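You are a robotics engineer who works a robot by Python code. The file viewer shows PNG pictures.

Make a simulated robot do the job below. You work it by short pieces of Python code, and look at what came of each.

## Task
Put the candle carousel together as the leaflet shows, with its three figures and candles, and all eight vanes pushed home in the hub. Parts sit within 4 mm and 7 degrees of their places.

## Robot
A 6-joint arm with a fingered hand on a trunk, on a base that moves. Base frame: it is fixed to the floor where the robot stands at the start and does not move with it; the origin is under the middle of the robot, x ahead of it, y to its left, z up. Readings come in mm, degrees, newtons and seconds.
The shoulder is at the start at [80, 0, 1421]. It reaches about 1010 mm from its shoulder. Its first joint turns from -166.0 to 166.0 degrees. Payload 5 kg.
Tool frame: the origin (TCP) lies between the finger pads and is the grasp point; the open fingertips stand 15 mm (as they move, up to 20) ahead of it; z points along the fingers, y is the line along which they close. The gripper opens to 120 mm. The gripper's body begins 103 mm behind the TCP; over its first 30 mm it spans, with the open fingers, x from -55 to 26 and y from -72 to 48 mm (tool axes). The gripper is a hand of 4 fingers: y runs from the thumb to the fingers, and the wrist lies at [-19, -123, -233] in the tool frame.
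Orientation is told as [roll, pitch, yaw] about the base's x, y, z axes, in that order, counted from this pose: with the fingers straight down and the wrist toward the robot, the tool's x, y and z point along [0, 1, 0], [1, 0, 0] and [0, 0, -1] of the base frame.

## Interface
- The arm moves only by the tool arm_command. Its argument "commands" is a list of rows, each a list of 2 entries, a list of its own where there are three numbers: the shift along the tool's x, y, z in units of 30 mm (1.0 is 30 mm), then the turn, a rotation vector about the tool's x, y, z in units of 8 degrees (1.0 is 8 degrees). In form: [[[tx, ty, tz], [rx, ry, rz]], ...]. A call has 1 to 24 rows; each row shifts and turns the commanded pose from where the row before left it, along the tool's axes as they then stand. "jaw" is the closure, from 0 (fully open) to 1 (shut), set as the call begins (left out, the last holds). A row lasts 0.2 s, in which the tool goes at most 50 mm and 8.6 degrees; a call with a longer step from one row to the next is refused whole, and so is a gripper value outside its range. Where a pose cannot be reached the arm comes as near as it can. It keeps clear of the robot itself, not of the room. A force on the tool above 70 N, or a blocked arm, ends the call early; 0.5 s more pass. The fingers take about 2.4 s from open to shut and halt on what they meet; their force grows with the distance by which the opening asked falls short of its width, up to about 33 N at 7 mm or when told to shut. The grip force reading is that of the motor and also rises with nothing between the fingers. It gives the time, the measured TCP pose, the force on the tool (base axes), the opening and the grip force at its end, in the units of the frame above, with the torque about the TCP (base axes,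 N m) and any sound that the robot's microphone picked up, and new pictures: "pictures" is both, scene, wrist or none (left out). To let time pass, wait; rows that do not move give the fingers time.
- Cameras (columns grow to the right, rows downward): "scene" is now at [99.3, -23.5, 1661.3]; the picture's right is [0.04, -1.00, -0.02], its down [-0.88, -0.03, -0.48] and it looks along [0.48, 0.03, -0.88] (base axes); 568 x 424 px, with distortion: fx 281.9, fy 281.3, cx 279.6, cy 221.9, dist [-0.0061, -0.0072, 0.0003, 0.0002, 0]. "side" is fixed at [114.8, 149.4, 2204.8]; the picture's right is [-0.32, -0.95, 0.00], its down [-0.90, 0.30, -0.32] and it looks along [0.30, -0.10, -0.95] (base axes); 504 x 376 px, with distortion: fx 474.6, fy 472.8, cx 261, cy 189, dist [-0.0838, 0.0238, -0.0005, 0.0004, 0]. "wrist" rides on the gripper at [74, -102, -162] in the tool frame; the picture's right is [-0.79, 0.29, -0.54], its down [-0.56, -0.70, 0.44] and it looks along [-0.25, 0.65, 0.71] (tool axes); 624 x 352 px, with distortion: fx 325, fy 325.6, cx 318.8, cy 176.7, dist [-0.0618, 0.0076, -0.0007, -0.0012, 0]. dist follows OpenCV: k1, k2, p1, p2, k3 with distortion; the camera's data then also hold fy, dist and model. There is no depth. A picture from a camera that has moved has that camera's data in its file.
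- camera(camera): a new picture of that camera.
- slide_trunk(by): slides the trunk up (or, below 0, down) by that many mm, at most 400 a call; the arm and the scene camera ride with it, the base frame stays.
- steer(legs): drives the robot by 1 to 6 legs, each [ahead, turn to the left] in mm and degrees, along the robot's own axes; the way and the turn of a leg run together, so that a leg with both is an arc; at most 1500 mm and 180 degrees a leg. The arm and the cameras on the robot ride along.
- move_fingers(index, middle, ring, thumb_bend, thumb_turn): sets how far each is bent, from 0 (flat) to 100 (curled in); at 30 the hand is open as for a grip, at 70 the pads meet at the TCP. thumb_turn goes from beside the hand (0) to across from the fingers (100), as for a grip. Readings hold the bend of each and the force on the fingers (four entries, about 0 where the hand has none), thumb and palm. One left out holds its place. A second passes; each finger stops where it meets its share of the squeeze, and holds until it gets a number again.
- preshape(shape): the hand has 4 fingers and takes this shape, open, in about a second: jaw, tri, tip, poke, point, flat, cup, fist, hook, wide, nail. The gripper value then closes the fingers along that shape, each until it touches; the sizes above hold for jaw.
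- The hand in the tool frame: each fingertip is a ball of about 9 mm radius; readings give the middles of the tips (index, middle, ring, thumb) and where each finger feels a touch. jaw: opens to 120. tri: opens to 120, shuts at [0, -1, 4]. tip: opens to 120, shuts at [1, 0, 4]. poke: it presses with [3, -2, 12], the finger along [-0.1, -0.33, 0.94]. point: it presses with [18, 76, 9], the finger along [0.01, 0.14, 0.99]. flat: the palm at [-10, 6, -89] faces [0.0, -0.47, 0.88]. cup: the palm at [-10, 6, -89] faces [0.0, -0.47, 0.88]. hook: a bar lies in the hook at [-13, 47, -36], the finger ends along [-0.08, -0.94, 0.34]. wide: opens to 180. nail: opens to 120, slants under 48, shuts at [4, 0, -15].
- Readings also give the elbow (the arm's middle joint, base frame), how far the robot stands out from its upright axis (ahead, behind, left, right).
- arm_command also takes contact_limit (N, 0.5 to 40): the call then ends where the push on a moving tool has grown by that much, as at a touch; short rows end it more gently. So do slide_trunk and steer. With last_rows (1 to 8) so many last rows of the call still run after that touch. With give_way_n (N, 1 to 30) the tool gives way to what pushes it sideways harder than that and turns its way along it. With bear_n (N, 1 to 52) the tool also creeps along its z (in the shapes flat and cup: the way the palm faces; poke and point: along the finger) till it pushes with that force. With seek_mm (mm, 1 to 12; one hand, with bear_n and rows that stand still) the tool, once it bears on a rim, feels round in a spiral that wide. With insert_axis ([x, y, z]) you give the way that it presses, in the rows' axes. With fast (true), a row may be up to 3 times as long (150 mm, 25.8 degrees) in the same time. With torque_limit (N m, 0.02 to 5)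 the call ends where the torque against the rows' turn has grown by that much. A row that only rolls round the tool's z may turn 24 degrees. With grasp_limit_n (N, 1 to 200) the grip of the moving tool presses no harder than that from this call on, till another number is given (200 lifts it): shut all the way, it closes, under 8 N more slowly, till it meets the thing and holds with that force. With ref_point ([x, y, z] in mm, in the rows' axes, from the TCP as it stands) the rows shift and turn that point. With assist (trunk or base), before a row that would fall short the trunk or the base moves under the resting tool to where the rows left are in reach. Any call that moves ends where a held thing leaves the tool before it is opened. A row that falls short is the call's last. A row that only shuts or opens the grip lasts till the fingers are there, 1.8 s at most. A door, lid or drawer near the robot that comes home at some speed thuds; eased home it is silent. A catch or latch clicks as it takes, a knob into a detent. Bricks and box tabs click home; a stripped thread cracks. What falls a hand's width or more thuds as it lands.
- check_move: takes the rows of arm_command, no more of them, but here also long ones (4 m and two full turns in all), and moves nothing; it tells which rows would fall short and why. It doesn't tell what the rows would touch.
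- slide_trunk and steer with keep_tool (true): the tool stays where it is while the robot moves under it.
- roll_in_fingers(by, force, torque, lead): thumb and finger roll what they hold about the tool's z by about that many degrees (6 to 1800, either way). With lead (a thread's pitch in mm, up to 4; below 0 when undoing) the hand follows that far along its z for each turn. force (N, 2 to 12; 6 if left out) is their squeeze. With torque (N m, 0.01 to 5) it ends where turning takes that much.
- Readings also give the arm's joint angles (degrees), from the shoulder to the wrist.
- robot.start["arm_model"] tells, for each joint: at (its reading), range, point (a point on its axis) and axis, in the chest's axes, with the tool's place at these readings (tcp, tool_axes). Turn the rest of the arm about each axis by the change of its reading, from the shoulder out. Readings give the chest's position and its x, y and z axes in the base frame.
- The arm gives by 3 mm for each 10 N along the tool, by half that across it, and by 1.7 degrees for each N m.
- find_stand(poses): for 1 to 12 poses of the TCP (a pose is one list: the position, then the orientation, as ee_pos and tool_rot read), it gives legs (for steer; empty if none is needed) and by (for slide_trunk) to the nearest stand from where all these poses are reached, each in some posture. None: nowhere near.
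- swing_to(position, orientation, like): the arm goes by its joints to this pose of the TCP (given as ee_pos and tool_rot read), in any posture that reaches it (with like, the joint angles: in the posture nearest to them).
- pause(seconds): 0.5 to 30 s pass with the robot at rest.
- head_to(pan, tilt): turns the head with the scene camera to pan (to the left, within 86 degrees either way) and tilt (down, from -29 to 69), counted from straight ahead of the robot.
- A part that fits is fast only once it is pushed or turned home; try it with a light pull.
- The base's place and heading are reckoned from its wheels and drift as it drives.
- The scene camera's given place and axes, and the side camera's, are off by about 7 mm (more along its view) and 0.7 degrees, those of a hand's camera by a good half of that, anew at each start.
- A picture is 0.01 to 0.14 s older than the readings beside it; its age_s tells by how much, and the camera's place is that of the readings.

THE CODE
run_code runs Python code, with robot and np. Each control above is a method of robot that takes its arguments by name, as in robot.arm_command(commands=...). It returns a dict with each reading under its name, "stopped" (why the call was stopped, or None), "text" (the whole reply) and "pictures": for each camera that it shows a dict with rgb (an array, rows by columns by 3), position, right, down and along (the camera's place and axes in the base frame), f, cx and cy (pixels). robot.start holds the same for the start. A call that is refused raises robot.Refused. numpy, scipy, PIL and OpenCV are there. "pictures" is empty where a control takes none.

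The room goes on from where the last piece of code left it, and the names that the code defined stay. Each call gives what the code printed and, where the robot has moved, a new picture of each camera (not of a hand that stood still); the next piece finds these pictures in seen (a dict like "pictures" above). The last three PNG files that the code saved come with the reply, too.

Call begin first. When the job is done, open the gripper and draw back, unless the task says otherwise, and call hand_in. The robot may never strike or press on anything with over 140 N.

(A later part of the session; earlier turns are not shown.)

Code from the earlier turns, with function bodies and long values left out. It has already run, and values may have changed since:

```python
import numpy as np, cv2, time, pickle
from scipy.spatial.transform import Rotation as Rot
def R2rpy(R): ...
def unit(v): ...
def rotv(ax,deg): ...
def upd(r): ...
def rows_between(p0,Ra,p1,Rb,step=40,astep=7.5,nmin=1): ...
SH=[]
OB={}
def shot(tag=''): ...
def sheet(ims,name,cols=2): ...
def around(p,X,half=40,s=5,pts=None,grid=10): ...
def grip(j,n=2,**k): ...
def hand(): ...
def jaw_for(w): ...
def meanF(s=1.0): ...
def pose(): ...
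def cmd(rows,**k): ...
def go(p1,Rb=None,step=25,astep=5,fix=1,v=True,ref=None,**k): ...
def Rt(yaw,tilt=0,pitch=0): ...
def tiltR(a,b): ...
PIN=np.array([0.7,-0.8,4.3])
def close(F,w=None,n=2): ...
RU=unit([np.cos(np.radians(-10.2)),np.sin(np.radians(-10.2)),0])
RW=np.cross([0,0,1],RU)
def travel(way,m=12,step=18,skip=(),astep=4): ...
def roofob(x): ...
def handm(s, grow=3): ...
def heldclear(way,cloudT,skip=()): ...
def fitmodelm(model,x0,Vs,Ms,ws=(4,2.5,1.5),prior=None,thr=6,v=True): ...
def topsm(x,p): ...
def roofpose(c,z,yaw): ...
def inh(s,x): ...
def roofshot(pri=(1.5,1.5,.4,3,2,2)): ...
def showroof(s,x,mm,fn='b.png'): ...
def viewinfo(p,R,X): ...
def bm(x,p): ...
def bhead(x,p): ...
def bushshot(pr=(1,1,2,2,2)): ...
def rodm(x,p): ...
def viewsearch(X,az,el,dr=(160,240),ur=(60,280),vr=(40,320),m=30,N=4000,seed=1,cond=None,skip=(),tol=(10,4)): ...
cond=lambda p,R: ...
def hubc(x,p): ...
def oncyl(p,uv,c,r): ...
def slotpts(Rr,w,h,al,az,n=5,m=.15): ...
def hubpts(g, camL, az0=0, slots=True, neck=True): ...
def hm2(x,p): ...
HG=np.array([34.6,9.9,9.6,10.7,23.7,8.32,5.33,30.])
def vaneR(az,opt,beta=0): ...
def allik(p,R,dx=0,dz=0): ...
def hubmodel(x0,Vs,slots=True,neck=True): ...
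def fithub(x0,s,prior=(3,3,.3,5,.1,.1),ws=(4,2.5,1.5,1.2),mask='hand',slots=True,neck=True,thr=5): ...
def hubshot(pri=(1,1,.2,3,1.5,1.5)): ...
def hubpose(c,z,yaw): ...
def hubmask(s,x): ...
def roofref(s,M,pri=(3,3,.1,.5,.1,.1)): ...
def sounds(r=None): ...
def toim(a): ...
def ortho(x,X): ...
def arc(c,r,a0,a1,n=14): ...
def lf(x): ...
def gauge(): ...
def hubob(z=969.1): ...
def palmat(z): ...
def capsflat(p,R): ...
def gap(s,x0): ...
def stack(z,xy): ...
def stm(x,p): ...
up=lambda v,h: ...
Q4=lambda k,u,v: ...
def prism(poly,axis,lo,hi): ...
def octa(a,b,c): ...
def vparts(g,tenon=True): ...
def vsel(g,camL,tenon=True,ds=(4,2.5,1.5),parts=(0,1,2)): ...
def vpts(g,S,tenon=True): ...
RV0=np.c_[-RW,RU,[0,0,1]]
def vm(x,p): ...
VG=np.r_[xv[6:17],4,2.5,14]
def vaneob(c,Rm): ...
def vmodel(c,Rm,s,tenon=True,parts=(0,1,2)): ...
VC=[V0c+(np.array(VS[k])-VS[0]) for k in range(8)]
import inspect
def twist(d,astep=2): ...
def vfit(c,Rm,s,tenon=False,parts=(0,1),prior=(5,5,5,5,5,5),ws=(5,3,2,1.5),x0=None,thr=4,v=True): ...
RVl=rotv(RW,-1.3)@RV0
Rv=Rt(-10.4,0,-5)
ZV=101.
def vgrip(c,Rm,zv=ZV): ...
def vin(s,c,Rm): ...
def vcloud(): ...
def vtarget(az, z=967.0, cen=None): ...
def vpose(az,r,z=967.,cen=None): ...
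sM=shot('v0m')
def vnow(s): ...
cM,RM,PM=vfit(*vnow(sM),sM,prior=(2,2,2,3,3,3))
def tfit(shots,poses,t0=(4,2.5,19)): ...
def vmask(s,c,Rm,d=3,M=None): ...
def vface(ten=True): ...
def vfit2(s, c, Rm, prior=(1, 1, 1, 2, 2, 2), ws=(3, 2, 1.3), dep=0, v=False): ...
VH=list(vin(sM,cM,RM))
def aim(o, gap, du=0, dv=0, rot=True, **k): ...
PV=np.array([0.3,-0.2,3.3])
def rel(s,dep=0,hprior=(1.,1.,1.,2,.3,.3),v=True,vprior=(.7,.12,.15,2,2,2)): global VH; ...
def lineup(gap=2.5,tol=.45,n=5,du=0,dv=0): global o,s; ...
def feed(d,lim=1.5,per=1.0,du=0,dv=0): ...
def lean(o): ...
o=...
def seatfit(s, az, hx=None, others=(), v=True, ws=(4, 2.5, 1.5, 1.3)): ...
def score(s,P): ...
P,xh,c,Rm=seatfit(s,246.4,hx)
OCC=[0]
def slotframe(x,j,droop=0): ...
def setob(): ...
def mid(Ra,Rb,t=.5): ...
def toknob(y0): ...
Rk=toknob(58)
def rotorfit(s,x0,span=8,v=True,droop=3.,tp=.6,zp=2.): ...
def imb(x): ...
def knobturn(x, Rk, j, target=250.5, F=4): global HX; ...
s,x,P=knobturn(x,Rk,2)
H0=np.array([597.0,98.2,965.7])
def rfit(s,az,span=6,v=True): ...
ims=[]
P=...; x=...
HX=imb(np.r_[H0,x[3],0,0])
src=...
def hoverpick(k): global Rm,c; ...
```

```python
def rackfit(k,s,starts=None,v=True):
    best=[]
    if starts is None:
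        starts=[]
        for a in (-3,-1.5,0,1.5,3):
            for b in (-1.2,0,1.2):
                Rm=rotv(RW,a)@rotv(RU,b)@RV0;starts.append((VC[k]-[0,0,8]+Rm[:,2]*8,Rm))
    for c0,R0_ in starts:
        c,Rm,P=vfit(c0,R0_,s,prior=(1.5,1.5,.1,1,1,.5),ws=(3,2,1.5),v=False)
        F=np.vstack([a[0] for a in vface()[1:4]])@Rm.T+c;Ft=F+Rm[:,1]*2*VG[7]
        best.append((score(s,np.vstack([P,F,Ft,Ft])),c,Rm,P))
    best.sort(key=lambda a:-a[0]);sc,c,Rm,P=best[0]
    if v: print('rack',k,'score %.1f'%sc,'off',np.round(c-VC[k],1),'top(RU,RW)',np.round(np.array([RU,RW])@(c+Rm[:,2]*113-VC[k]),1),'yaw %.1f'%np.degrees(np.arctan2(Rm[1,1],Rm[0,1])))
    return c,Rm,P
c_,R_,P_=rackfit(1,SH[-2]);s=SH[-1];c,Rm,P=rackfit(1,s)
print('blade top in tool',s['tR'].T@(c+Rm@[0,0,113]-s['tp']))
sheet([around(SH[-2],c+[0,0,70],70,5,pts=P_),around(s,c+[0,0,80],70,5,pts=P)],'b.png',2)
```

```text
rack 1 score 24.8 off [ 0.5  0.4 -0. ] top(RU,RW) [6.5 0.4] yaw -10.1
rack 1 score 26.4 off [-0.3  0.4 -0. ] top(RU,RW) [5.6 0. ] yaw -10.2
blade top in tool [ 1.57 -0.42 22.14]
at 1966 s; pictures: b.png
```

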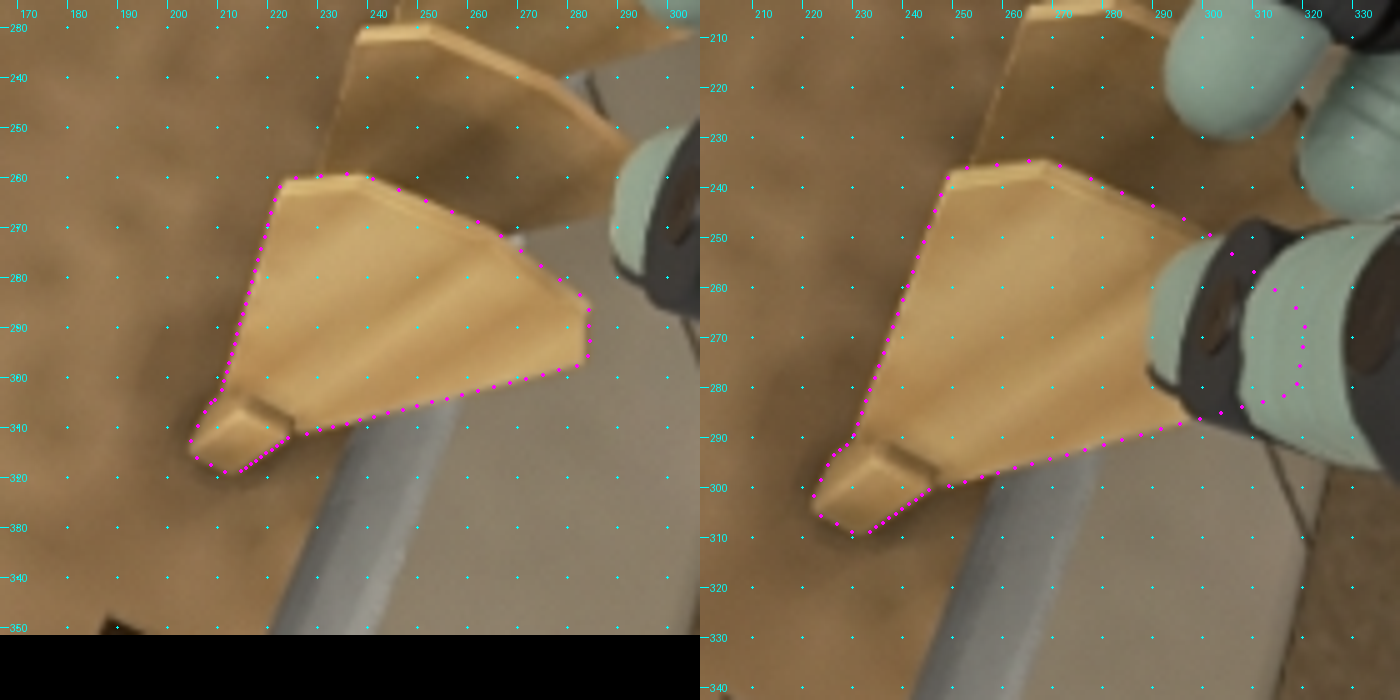

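```python
def pickdown(k):
    global c,Rm,VH,s,PV
    # 1: tips just below the top edge
    g=vgrip(c,Rm,108.5);go(g+Rm[:,2]*16,Rv,step=4,fix=0,v=False);go(g,Rv,step=4,contact_limit=2,v=False)
    Rw_=rotv(RW,-1.0)@RV0;c0=VC[k]-[0,0,8]+Rw_[:,2]*8;c0=c0+(c-VC[k])*np.array([.5,.5,0]);side=(Rm[:,2]@RW)*109
    g=vgrip(c0,Rw_)+RW*side;top=(c+Rm[:,2]*105-(c0+Rw_[:,2]*105))@RU;print('to lean back by',round(top,1))
    if top>1.5: go(g+[0,0,7]-RU*1.0,Rv,step=2,fix=0,contact_limit=2,v=False);g=g-RU*1.0
    else: g=vgrip(c,Rm)-RU*.5
    go(g,Rv,step=3,contact_limit=2);hand()
    s=shot('vc');c,Rm,P=rackfit(k,s);b=s['tR'].T@(c+Rm@[0,0,ZV]-s['tp']);print('blade at pinch in tool',b)
    assert abs(b[1])<6 and abs(b[0])<4
    p,R=pose();go(p+R@np.array([b[0]*.8,np.clip(b[1]+.3,-1.5,1.5),0]),step=3,fix=0,v=False)
    close(12);print(meanF())
    s=shot('vd');c,Rm,P=rackfit(k,s);VH=list(vin(s,c,Rm));PV=VH[0]+VH[1]@[0,0,ZV];print('pinch',PV,'tipT',VH[0]-VH[1][:,2]*17)
    PV[1]=-0.2
    sheet([around(s,c+[0,0,80],70,5,pts=P)],'b.png',1)
pickdown(1)
```

```text
to lean back by 7.4
   >> stopped in row 2: the force on the tool changed by as much as was asked; the commanded pose now lies on the row's line, as far along as the tool got
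t 1973.1 pos [455.2, -272.3, 877.9] rot [0.3, -5.2, -10.1] F [-0.1, 1.0, 1.6] M [-0.01, -0.01, -0.05] w 12.5 gf 0.1 stop: stopped in row 2: the force on the tool changed by as much as was asked; the commanded pose now lies on the row's line, as far along as the tool got
Traceback (most recent call last):
  File "code232", line 17, in <module>
    pickdown(1)
    ~~~~~~~~^^^
  File "code232", line 7, in pickdown
    if top>1.5: go(g+[0,0,7]-RU*1.0,Rv,step=2,fix=0,contact_limit=2,v=False);g=g-RU*1.0
                ~~^^^^^^^^^^^^^^^^^^^^^^^^^^^^^^^^^^^^^^^^^^^^^^^^^^^^^^^^^^
RuntimeError: stopped stopped in row 2: the force on the tool changed by as much as was asked; the commanded pose now lies on the row's line, as far along as the tool got
at 1973 s; pictures: scene, wrist, side
```

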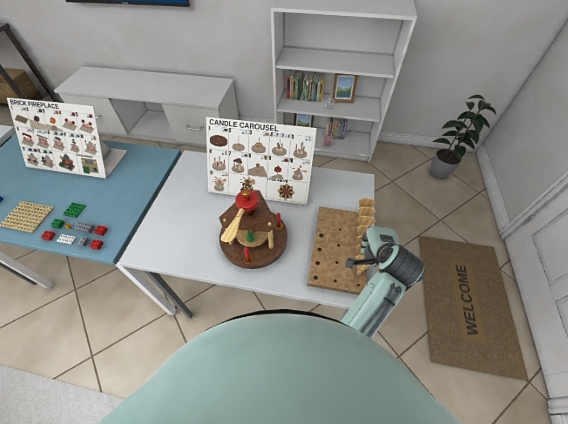

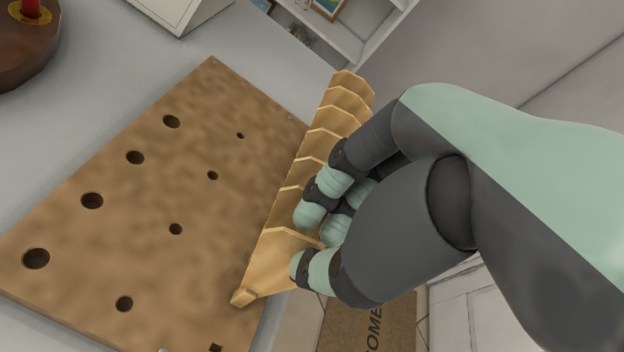

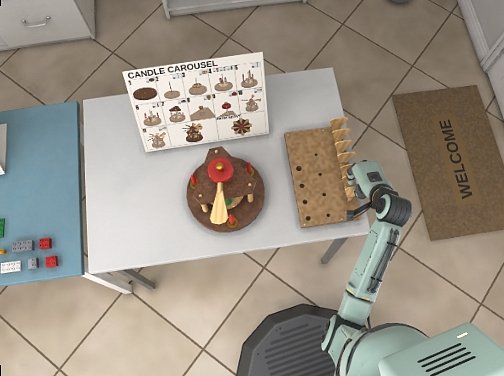

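```python
print(meanF());hand();s=shot('t');c,Rm,P=rackfit(1,s);print('blade in tool',s['tR'].T@(c+Rm@[0,0,108]-s['tp']),pose()[0])
sheet([around(s,c+[0,0,100],70,6,pts=P)],'b.png',1)
```

```text
[-0.19  0.16  0.51]
  w 12.6 gf 0.0 ff [0.0, 0.4, 0.1, 0.0, 0.0, 0.0] tips [[10.4, 15.2, 5.2], [-11.3, 15.2, 4.8], [-33.0, -8.8, -65.0], [0.1, -16.5, 3.5]] [None, [-9.0, 34.0, 3.9], None, None]
rack 1 score 25.6 off [ 0.6 -0.  -0. ] top(RU,RW) [ 6.4 -0. ] yaw -10.0
blade in tool [ 1.59 -2.65  5.73] [ 455.2 -272.3  877.9]
at 1974 s; pictures: scene, wrist, side, b.png
```

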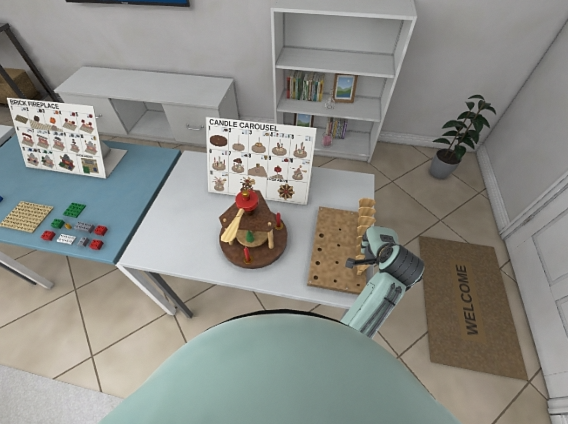

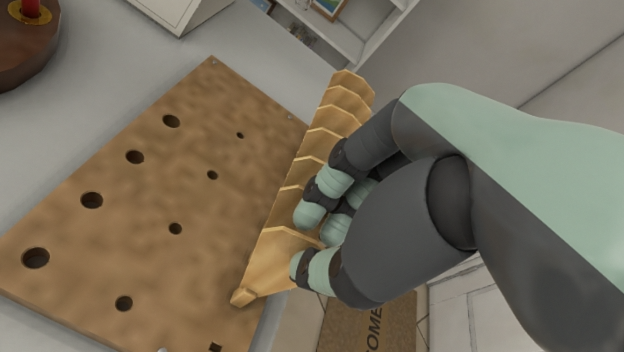

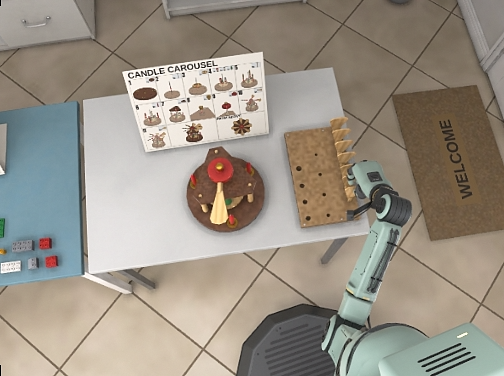

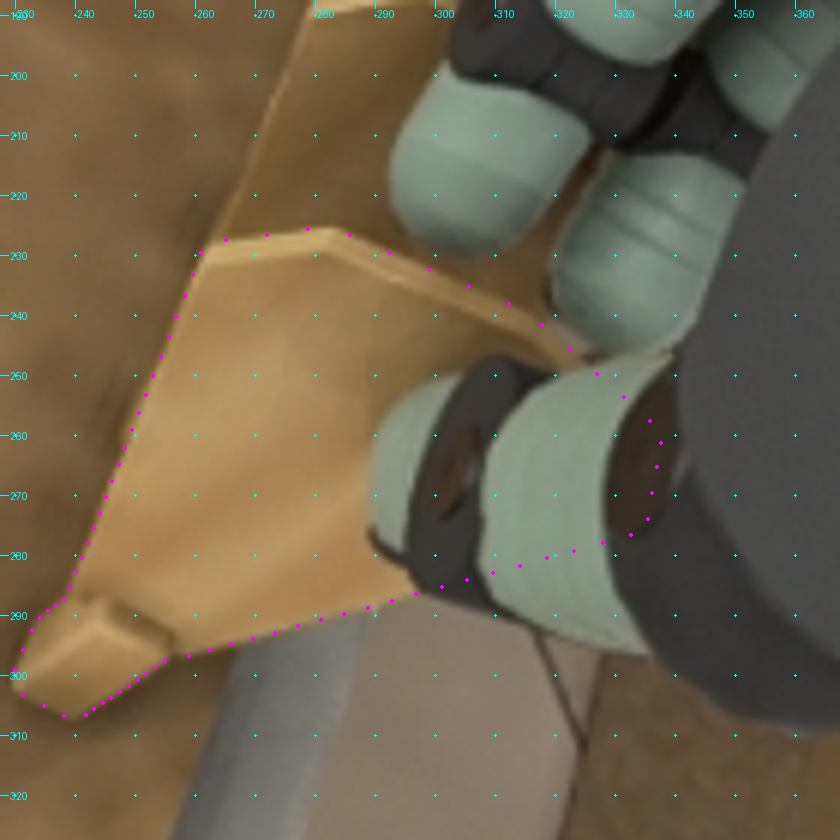

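```python
def pickdown(k,first=True):
    global c,Rm,VH,s,PV
    Rw_=rotv(RW,-1.5)@RV0;c0=VC[k]-[0,0,8]+Rw_[:,2]*8;c0=c0+(c-VC[k])*np.array([.5,.5,0]);side=(Rm[:,2]@RW)*109
    g=vgrip(c0,Rw_)+RW*side;top=(c+Rm[:,2]*105-(c0+Rw_[:,2]*105))@RU;print('to lean back by',round(top,1))
    if first:
        g1=vgrip(c,Rm,113)-RU*2;go(g1+Rm[:,2]*10,Rv,step=4,fix=0,v=False);go(g1,Rv,step=3,contact_limit=3,fix=0,v=False)
    if top>1.5: g=g-RU*2.0;go(g+[0,0,9],Rv,step=1.5,fix=0,contact_limit=3,v=False)
    else: g=vgrip(c,Rm)-RU*1.5
    go(g,Rv,step=3,contact_limit=3,fix=0);hand()
    s=shot('vc');c,Rm,P=rackfit(k,s);b=s['tR'].T@(c+Rm@[0,0,ZV]-s['tp']);print('blade at pinch in tool',b)
    assert abs(b[1])<6 and abs(b[0])<4
    p,R=pose();go(p+R@np.array([b[0]*.8,np.clip(b[1]+.3,-1.5,2),0]),step=3,fix=0,v=False)
    close(12);print(meanF())
    s=shot('vd');c,Rm,P=rackfit(k,s);VH=list(vin(s,c,Rm));PV=VH[0]+VH[1]@[0,0,ZV];print('pinch',PV,'tipT',VH[0]-VH[1][:,2]*17)
    PV[1]=-0.2
    sheet([around(s,c+[0,0,80],70,5,pts=P)],'b.png',1)
pickdown(1,first=False)
```

```text
to lean back by 8.7
   >> stopped in row 9: the force on the tool changed by as much as was asked; the commanded pose now lies on the row's line, as far along as the tool got
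t 1976.4 pos [445.7, -269.5, 876.8] rot [-0.4, -5.2, -10.2] F [-0.1, -0.7, 1.2] M [-0.01, -0.02, 0.03] w 12.4 gf 0.0 stop: stopped in row 9: the force on the tool changed by as much as was asked; the commanded pose now lies on the row's line, as far along as the tool got
Traceback (most recent call last):
  File "code234", line 17, in <module>
    pickdown(1,first=False)
    ~~~~~~~~^^^^^^^^^^^^^^^
  File "code234", line 7, in pickdown
    if top>1.5: g=g-RU*2.0;go(g+[0,0,9],Rv,step=1.5,fix=0,contact_limit=3,v=False)
                           ~~^^^^^^^^^^^^^^^^^^^^^^^^^^^^^^^^^^^^^^^^^^^^^^^^^^^^^
RuntimeError: stopped stopped in row 9: the force on the tool changed by as much as was asked; the commanded pose now lies on the row's line, as far along as the tool got
at 1976 s; pictures: scene, wrist, side
```

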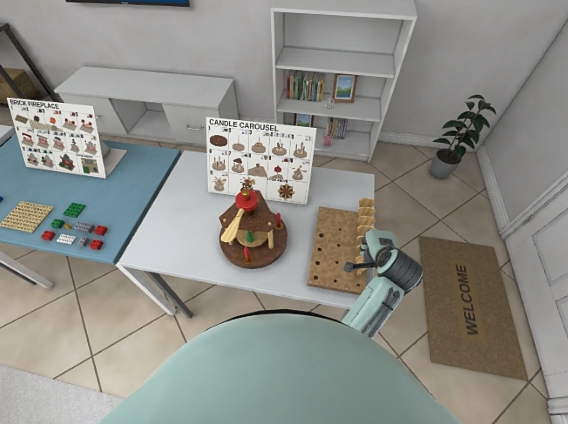

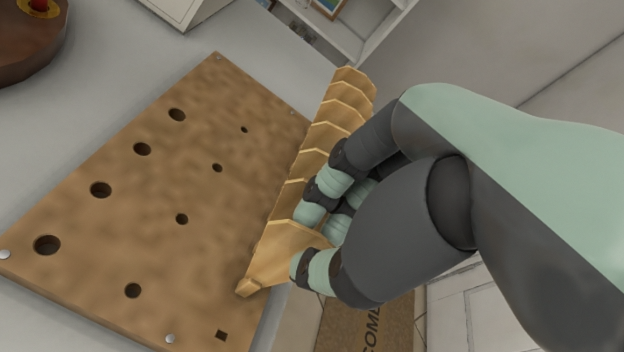

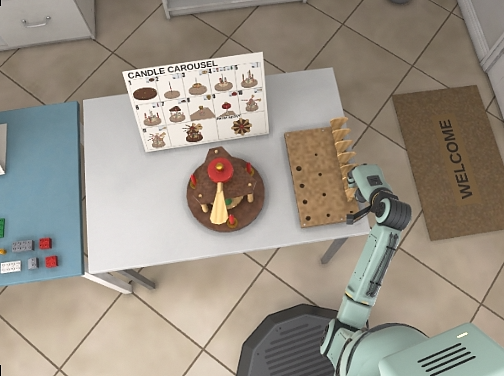

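```python
print(meanF());hand();s=shot('t');c,Rm,P=rackfit(1,s);print('blade in tool',s['tR'].T@(c+Rm@[0,0,108]-s['tp']),pose()[0])
c2,Rm2,P2=rackfit(2,s);print('next in tool',s['tR'].T@(c2+Rm2@[0,0,114]-s['tp']))
sheet([around(s,c+[10,0,100],80,6,pts=np.vstack([P,P2])),around(s,c+[10,0,100],80,6)],'b.png',2)
```

```text
[0.19 0.   0.04]
  w 12.4 gf 0.1 ff [0.1, 0.0, 0.1, 0.0, 0.0, 0.1] tips [[10.4, 15.2, 5.2], [-11.3, 15.2, 4.8], [-33.0, -8.8, -65.0], [0.1, -16.5, 3.5]] 
rack 1 score 28.1 off [ 1.   0.1 -0. ] top(RU,RW) [3.9 0.2] yaw -9.9
blade in tool [-0.2   3.39  3.98] [ 445.7 -269.5  876.8]
rack 2 score 13.6 off [-4.2  1.1 -0. ] top(RU,RW) [2.3 1.1] yaw -6.0
next in tool [ 0.37 42.85  1.63]
at 1978 s; pictures: scene, wrist, side, b.png
```

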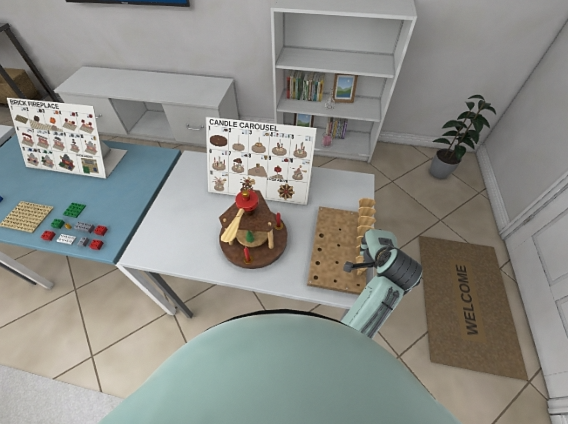

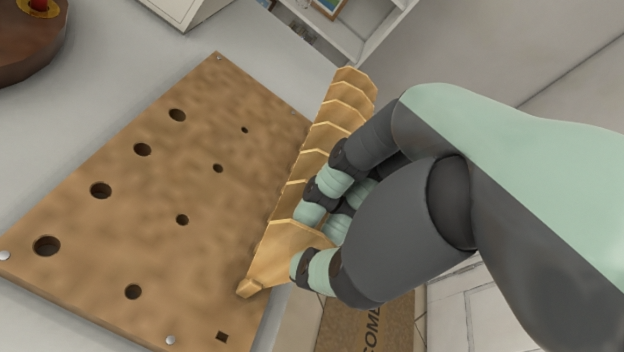

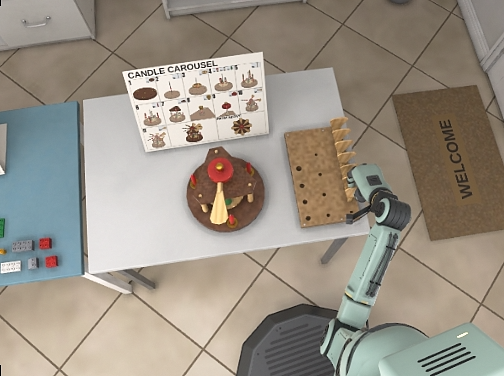

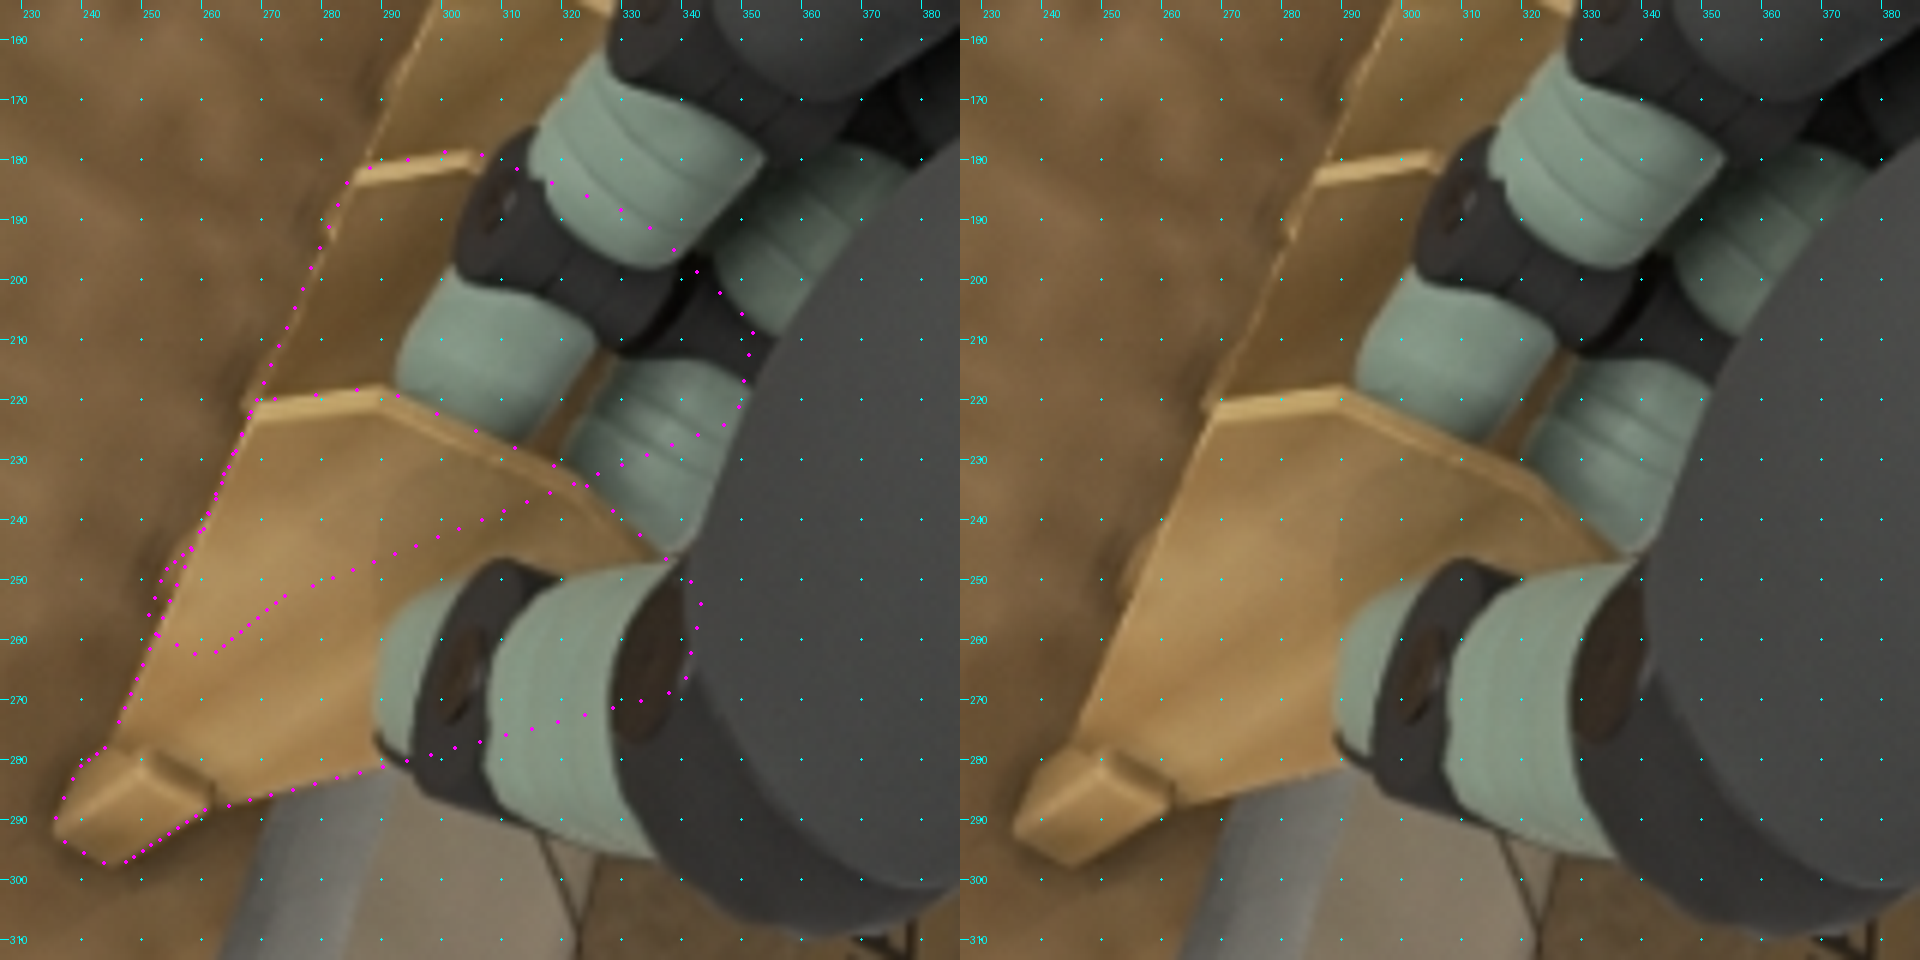

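```python
def soft(p1,R=None,step=2,lim=3,tries=3):
    # short move with a contact stop; goes on only if no force lasts
    for i in range(tries):
        p,Ra=pose();r=cmd(rows_between(p,Ra,np.array(p1,float),Ra if R is None else R,step=step),contact_limit=lim)
        if not r['stopped']: return True
        f=meanF();print('   stop; mean force',np.round(f,2),'left %.1f'%np.linalg.norm(pose()[0]-p1));hand()
        if np.linalg.norm(f)>1.2: raise RuntimeError('lasting contact')
        if np.linalg.norm(pose()[0]-p1)<.7: return True
    raise RuntimeError('kept stopping')
def pickdown(k,first=True):
    global c,Rm,VH,s,PV
    Rw_=rotv(RW,-1.5)@RV0;c0=VC[k]-[0,0,8]+Rw_[:,2]*8;c0=c0+(c-VC[k])*np.array([.5,.5,0]);side=(Rm[:,2]@RW)*109
    g=vgrip(c0,Rw_)+RW*side;top=(c+Rm[:,2]*105-(c0+Rw_[:,2]*105))@RU;print('to lean back by',round(top,1))
    if first:
        g1=vgrip(c,Rm,113)-RU*2;go(g1+Rm[:,2]*10,Rv,step=4,fix=0,v=False);soft(g1,Rv,3)
    if top>1.5: g=g-RU*2.0;soft(g+[0,0,9],Rv,1.5)
    else: g=vgrip(c,Rm)-RU*1.5
    soft(g,Rv,3);hand()
    s=shot('vc');c,Rm,P=rackfit(k,s);b=s['tR'].T@(c+Rm@[0,0,ZV]-s['tp']);print('blade at pinch in tool',b)
    assert abs(b[1])<6.5 and abs(b[0])<4
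    p,R=pose();go(p+R@np.array([b[0]*.8,np.clip(b[1]+.3,-1.5,1.5),0]),step=3,fix=0,v=False)
    close(12);print(meanF())
    s=shot('vd');c,Rm,P=rackfit(k,s);VH=list(vin(s,c,Rm));PV=VH[0]+VH[1]@[0,0,ZV];print('pinch',PV,'tipT',VH[0]-VH[1][:,2]*17)
    PV[1]=-0.2
    sheet([around(s,c+[0,0,80],70,5,pts=P)],'b.png',1)
pickdown(1,first=False)
```

```text
to lean back by 6.2
  w 12.4 gf 0.1 ff [0.0, 0.1, 0.0, 0.0, 0.1, 0.0] tips [[10.4, 15.2, 5.2], [-11.3, 15.2, 4.8], [-33.0, -8.8, -65.0], [0.1, -16.5, 3.5]] 
rack 1 score 27.2 off [-0.4 -0.2 -0. ] top(RU,RW) [-0.8  0. ] yaw -10.1
blade at pinch in tool [-0.65  2.04  3.91]
  w 0.7 gf 12.2 ff [3.9, 4.3, 0.0, 0.0, 8.2, 0.1] tips [[10.8, 7.9, 3.8], [-11.2, 7.6, 4.2], [-33.4, -8.7, -68.5], [0.4, -7.6, 2.6]] [[10.6, 2.4, 3.6], [-11.2, 0.7, 4.6], None, [0.1, -1.5, 3.9]]
  w 0.7 gf 12.0 ff [5.2, 5.2, 0.1, 0.0, 10.2, 0.1] tips [[10.8, 7.9, 3.8], [-12.3, 6.7, 4.2], [-32.7, -5.0, -78.3], [0.4, -7.6, 2.6]] [[10.0, 1.7, 4.1], [-10.9, 0.9, 3.7], None, [0.4, -2.3, 2.7]]
[0.01 0.2  0.14]
rack 1 score 27.0 off [-0.1 -1.1  0. ] top(RU,RW) [-1.1 -1.4] yaw -13.6
pinch [-0.35  0.59  4.17] tipT [ -0.25  -8.1  121.85]
at 1985 s; pictures: scene, wrist, side, b.png
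```

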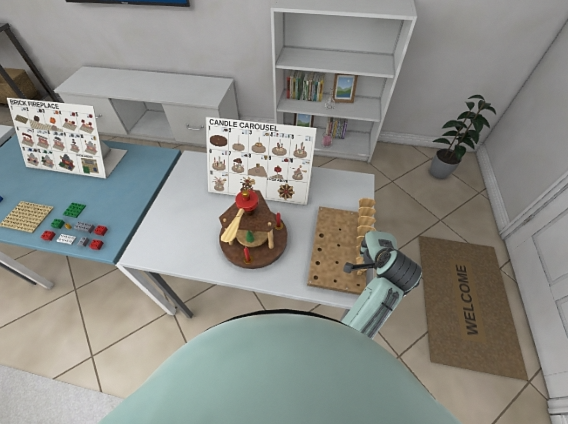

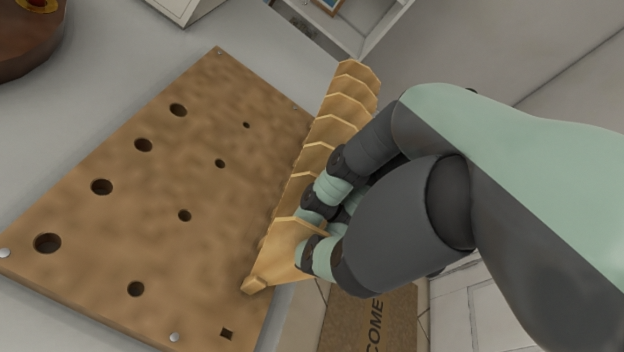

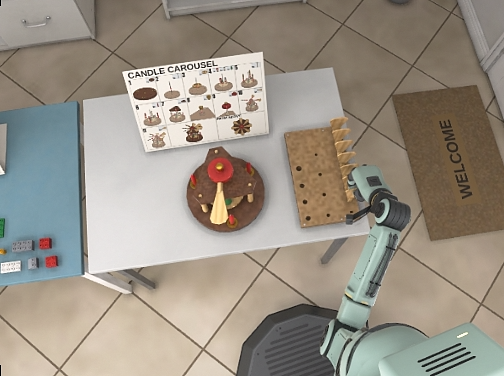

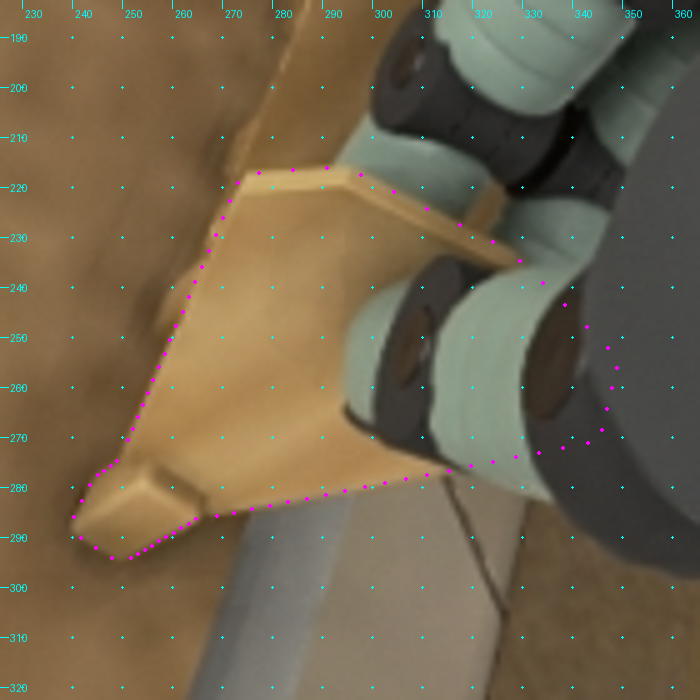

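```python
PV[1]=0.3
def carry(k,j):
    global J,HF,o,s
    J=j;p,R=pose();ax=unit(Rm[:,2]+np.array([0,0,1]))
    soft(p+ax*10,step=2.5,lim=4);soft(p+ax*32,step=4,lim=4)
    OB.pop('vane%d'%k,None);p,R=pose()
    c_,Rw=slotframe(HX,j);RA=Rw@VH[1].T;pA=c_+Rw[:,2]*(17+42)-RA@VH[0]
    w1=p+[0,0,55]-RU*10;w2=np.array([(w1[0]+pA[0])/2-10,-205,985.])
    way=[(w1,R),(w2,mid(R,RA)),(pA,RA)]
    hc=heldclear(way,vcloud());assert min(a[0] for a in hc)>18
    travel(way,step=14,astep=3);hand()
    HF=HX.copy();s=shot('far');o=rel(s,far=True)
def rel(s,dep=0,far=False,v=True,vprior=(.7,.12,.15,2,2,2),hp=None):
    global VH,HF
    R_=VH[1];g=VH[0]+R_@[0,0,ZV];g=np.array([g[0],PV[1],PV[2]]);VH=[g-R_@[0,0,ZV],R_]
    c,Rm,P=vfit2(s,*vnow(s),dep=dep,prior=vprior,ws=(4,2.5,1.5,1.3))
    VH=list(vin(s,c,Rm));H=handm(s)>0
    def mk(x,d):
        M=vmask(s,c,Rm,2)
        for j in OCC:
            cj,Rj=slotframe(x,j,3)
            if (cj-x[:3])@(s['position']-x[:3])>-35*60: M=M|vmask(s,cj,Rj,d)
        return (H&(M==0)).astype(np.uint8)
    ca=np.degrees(np.arctan2(*(s['position']-HF[:3])[[1,0]]));fr=[k for k in range(8) if k not in OCC and abs((HF[3]+45*k-ca+180)%360-180)<62]
    m=hubmodel(HF.copy(),[s],fr,False);x0=HF.copy()
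    if far:
        x0=fitmodelm(hubmodel(x0,[s],False,False),x0,[s],[mk(x0,5)],ws=(5,3,2),prior=(1,1,1,.01,.3,.3),thr=5,v=False)
        das=np.arange(-8,8.1,.5);sc=[score(s,np.vstack([slotpts(HG[0],HG[5],HG[6],HG[7],x0[3]+da+45*k)[0] for k in fr])@tiltR(x0[4],x0[5]).T+x0[:3]) for da in das];x0[3]+=das[int(np.argmax(sc))]
        m=hubmodel(x0.copy(),[s],fr,False)
    xh=fitmodelm(m,x0,[s],[mk(x0,3)],ws=(4,2.5,1.5,1.2),prior=hp or ((1,1,1,2,.7,.7) if far else (1,1,1,.7,.2,.2)),thr=5,v=False);Ph=m(xh,s)[0]
    if far: HF=xh.copy()
    C,Rw=slotframe(xh,J);tip=c-Rm[:,2]*VG[13];e=Rw.T@(tip-C);a=Rot.from_matrix(Rw.T@Rm).as_rotvec(degrees=True)
    ray=Rw.T@unit(tip-s['position']);e0=e-ray*e[2]/ray[2]
    if v: print('hub',np.round(xh,1),'| u,v,gap',np.round(e,2),'ang',np.round(a,1),'| touch',np.round(e0[:2],2),'| tipT',np.round(VH[0]-VH[1][:,2]*VG[13],1))
    return dict(e=e,a=a,e0=e0,xh=xh,Rw=Rw,c=c,Rm=Rm,P=np.vstack([P,Ph]),tip=tip,s=s,ray=ray)
def show(name='b.png'):
    sheet([around(s,o['tip'],22,14,pts=o['P']),around(s,o['tip'],22,14),around(s,o['tip']+o['Rm'][:,2]*20,77,4,pts=o['P'])],name,3)
# check the new measure on the first vane's pictures, where the tenon was known to be in the slot
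keep=(VH,PV.copy(),list(OCC));OCC=[];J=0;HF=np.array([597.2,98.0,965.5,249.7,0,0]);PV=np.array([.3,-.2,3.3]);VH=list(vin(sM,cM,RM))
tags=[a.get('tag') for a in SH];
for t,d in (('v0g',0),('v0h',0),('v0j',3)):
    if t in tags: rel(SH[tags.index(t)],dep=d,far=(t=='v0g'))
print([t for t in tags[-70:]])
VH,PV,OCC=keep
carry(1,2);show()
```

```text
hub [597.2  98.4 965.3 249.5   0.5  -0.2] | u,v,gap [ 0.14 -0.66 45.82] ang [ 1.1 -0.1  0.6] | touch [13.15 18.72] | tipT [ -0.1  -6.7 121.1]
hub [597.9  98.  964.5 249.5   0.5  -0.2] | u,v,gap [-1.29  0.1  10.05] ang [-0.2  0.4 -0.6] | touch [1.64 4.04] | tipT [  1.9  -7.4 120.9]
hub [597.2  98.6 964.7 249.4   0.4  -0.1] | u,v,gap [-0.5  -0.68 -4.47] ang [-0.5  0.2 -1. ] | touch [-1.81 -2.43] | tipT [  1.8  -7.7 120.9]
['vane', 'vane', 'vane', 'hubon', 'ctx', 'k1', 'k2', 'k3', 'k4', 'k5', 'k6', 'v0a', 'v0b', 'v0c', 'v0d', 'v0e', 'v0f', 'v0m', 'v0g', 'v0h', 'v0w', 'v0w', 'v0w', 'v0w', 'v0i', 't', 't', 't', 't', 't', 't', 't', 'v0j', 't', 't', 't', 't', 't', 't', 't', 't', 't', 't', 't', 't', 't', 't', 't', 't', 't', 't', 't', 't', 't', 't', 't', 't', 'v0r', 'v0s', 'k', 'k', 'k', 'k', 'k', 'va', 'vb', 't', 't', 'vc', 'vd']
held clear [(np.float64(40.8), 'vane2'), (np.float64(50.6), 'vane2'), (np.float64(38.1), 'hub')]
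[ 434.83 -268.36  956.27] [  0.05  -4.9  -10.55] clear (52.2, 'f0', 'vane2') ikerr 0.0 jump 5 [ 40.34   6.67   0.   123.94  19.24 -92.3  -23.15]
[ 473.49 -205.    985.  ] [ 39.23  21.87 -30.2 ] clear (77.1, 'f1', 'vane2') ikerr 0.0 jump 6 [  41.22   17.27    0.    110.81   35.52 -108.36   25.68]
[532.15 -90.06 966.63] [ 83.97  54.7  -26.26] clear (64.3, 'f2', 'vane2') ikerr 0.0 jump 6 [ 34.67   9.28   0.   100.72  55.27 -92.29  68.71]
t 2001.3 pos [533.4, -90.6, 966.4] rot [84.3, 54.9, -26.4] F [0.1, -0.6, 0.9] M [-0.03, -0.03, 0.03] w 0.6 gf 11.9 stop: None
  w 0.6 gf 11.9 ff [5.2, 5.0, 0.0, 0.0, 10.0, 0.0] tips [[10.9, 7.2, 4.0], [-11.0, 6.9, 4.2], [-32.7, -5.0, -78.3], [0.4, -9.0, 2.6]] [[11.8, 2.0, 3.4], [-10.6, 1.6, 3.9], None, [0.2, -2.6, 2.0]]
hub [597.   98.9 965.6 161.4  -0.5  -2.3] | u,v,gap [-3.32  0.97 42.65] ang [0.9 1.2 0.6] | touch [ 6.64 19.91] | tipT [  0.8  -7.2 121.9]
at 2001 s; pictures: scene, wrist, side, b.png
```

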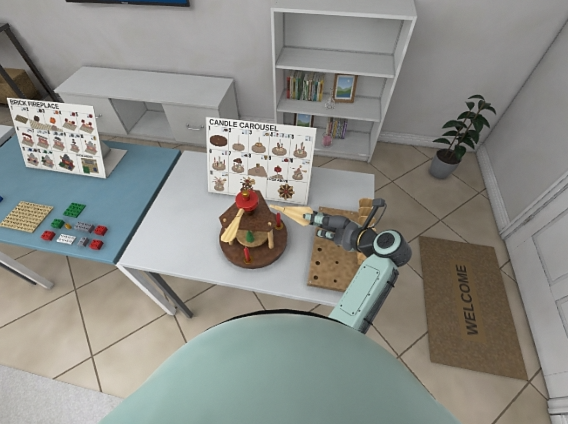

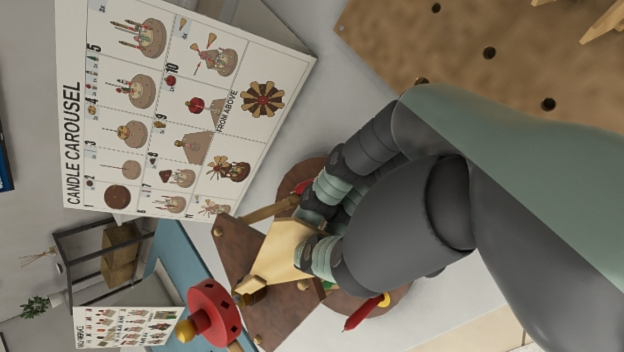

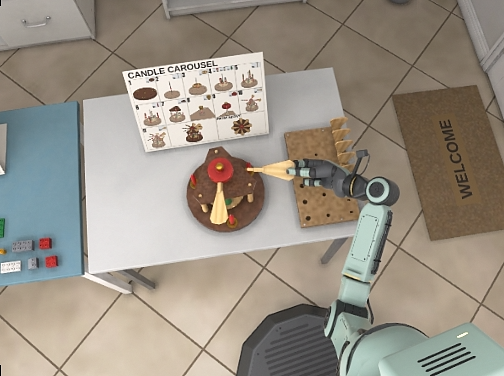

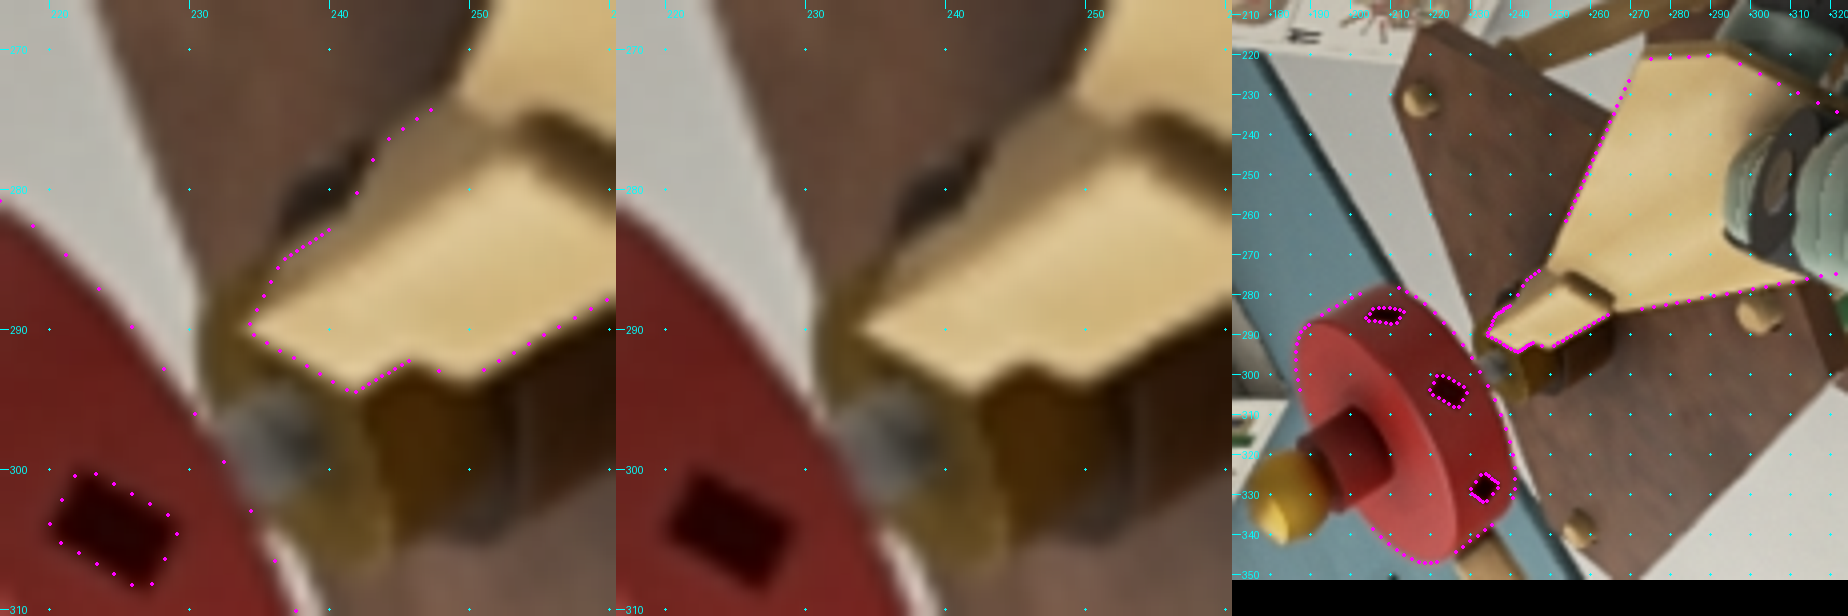

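```python
DU,DV=-.35,-.45
def enter():
    global o,s
    aim(o,18,DU,DV);s=shot('t');o=rel(s,far=True)
    aim(o,7,DU,DV,step=3);s=shot('t');o=rel(s)
    lineup(3.0,.45,6,DU,DV)
    stp=feed(o['e'][2]+4.5,lim=2);s=shot('t');o=rel(s,dep=5);show()
enter()
```

```text
hub [597.3  99.5 965.5 161.1  -0.4  -2.3] | u,v,gap [-1.61 -0.25 16.82] ang [ 0.  -0.3  0.1] | touch [2.82 6.94] | tipT [  0.9  -7.2 121.9]
hub [597.3  99.1 965.1 161.2  -0.5  -2.3] | u,v,gap [0.38 0.17 8.15] ang [ 0.  -0.1  0.1] | touch [2.51 3.64] | tipT [  1.   -7.2 121.9]
hub [597.1  98.8 965.5 161.3  -0.5  -2.3] | u,v,gap [ 0.36 -0.96  2.67] ang [ 0.1 -0.1  0.2] | touch [1.06 0.18] | tipT [  0.9  -7.1 121.9]
hub [596.1  98.7 964.9 161.3  -0.5  -2.3] | u,v,gap [-0.15 -1.13  3.95] ang [ 0.1 -0.   0.2] | touch [0.88 0.56] | tipT [  0.9  -7.1 121.9]
hub [596.6  99.2 965.5 161.1  -0.5  -2.3] | u,v,gap [-0.72  0.56  2.91] ang [-0.  -0.3  0.2] | touch [0.05 1.8 ] | tipT [  0.9  -7.2 121.9]
hub [596.8  98.9 966.2 161.2  -0.5  -2.3] | u,v,gap [-0.16 -1.21  2.5 ] ang [ 0.  -0.1  0.1] | touch [ 0.49 -0.14] | tipT [  0.9  -7.1 121.9]
hub [597.   99.  965.6 161.2  -0.5  -2.3] | u,v,gap [-0.95 -1.12  2.73] ang [ 0.  -0.   0.2] | touch [-0.24  0.04] | tipT [  0.9  -7.2 121.8]
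hub [597.1  98.8 965.6 161.3  -0.5  -2.2] | u,v,gap [0.74 0.64 2.52] ang [ 0.  -0.   0.1] | touch [1.39 1.72] | tipT [  1.   -7.2 121.9]
feed: stop None F(u,v,out) [ 0.26 -0.04  0.13] TCP r 151.2 []
hub [598.   99.5 965.8 161.6  -0.6  -2.1] | u,v,gap [-0.26 -0.64 -4.37] ang [-0.1  0.7  0.1] | touch [-1.36 -2.5 ] | tipT [  1.8  -7.6 121.9]
at 2021 s; pictures: scene, wrist, side, b.png
```

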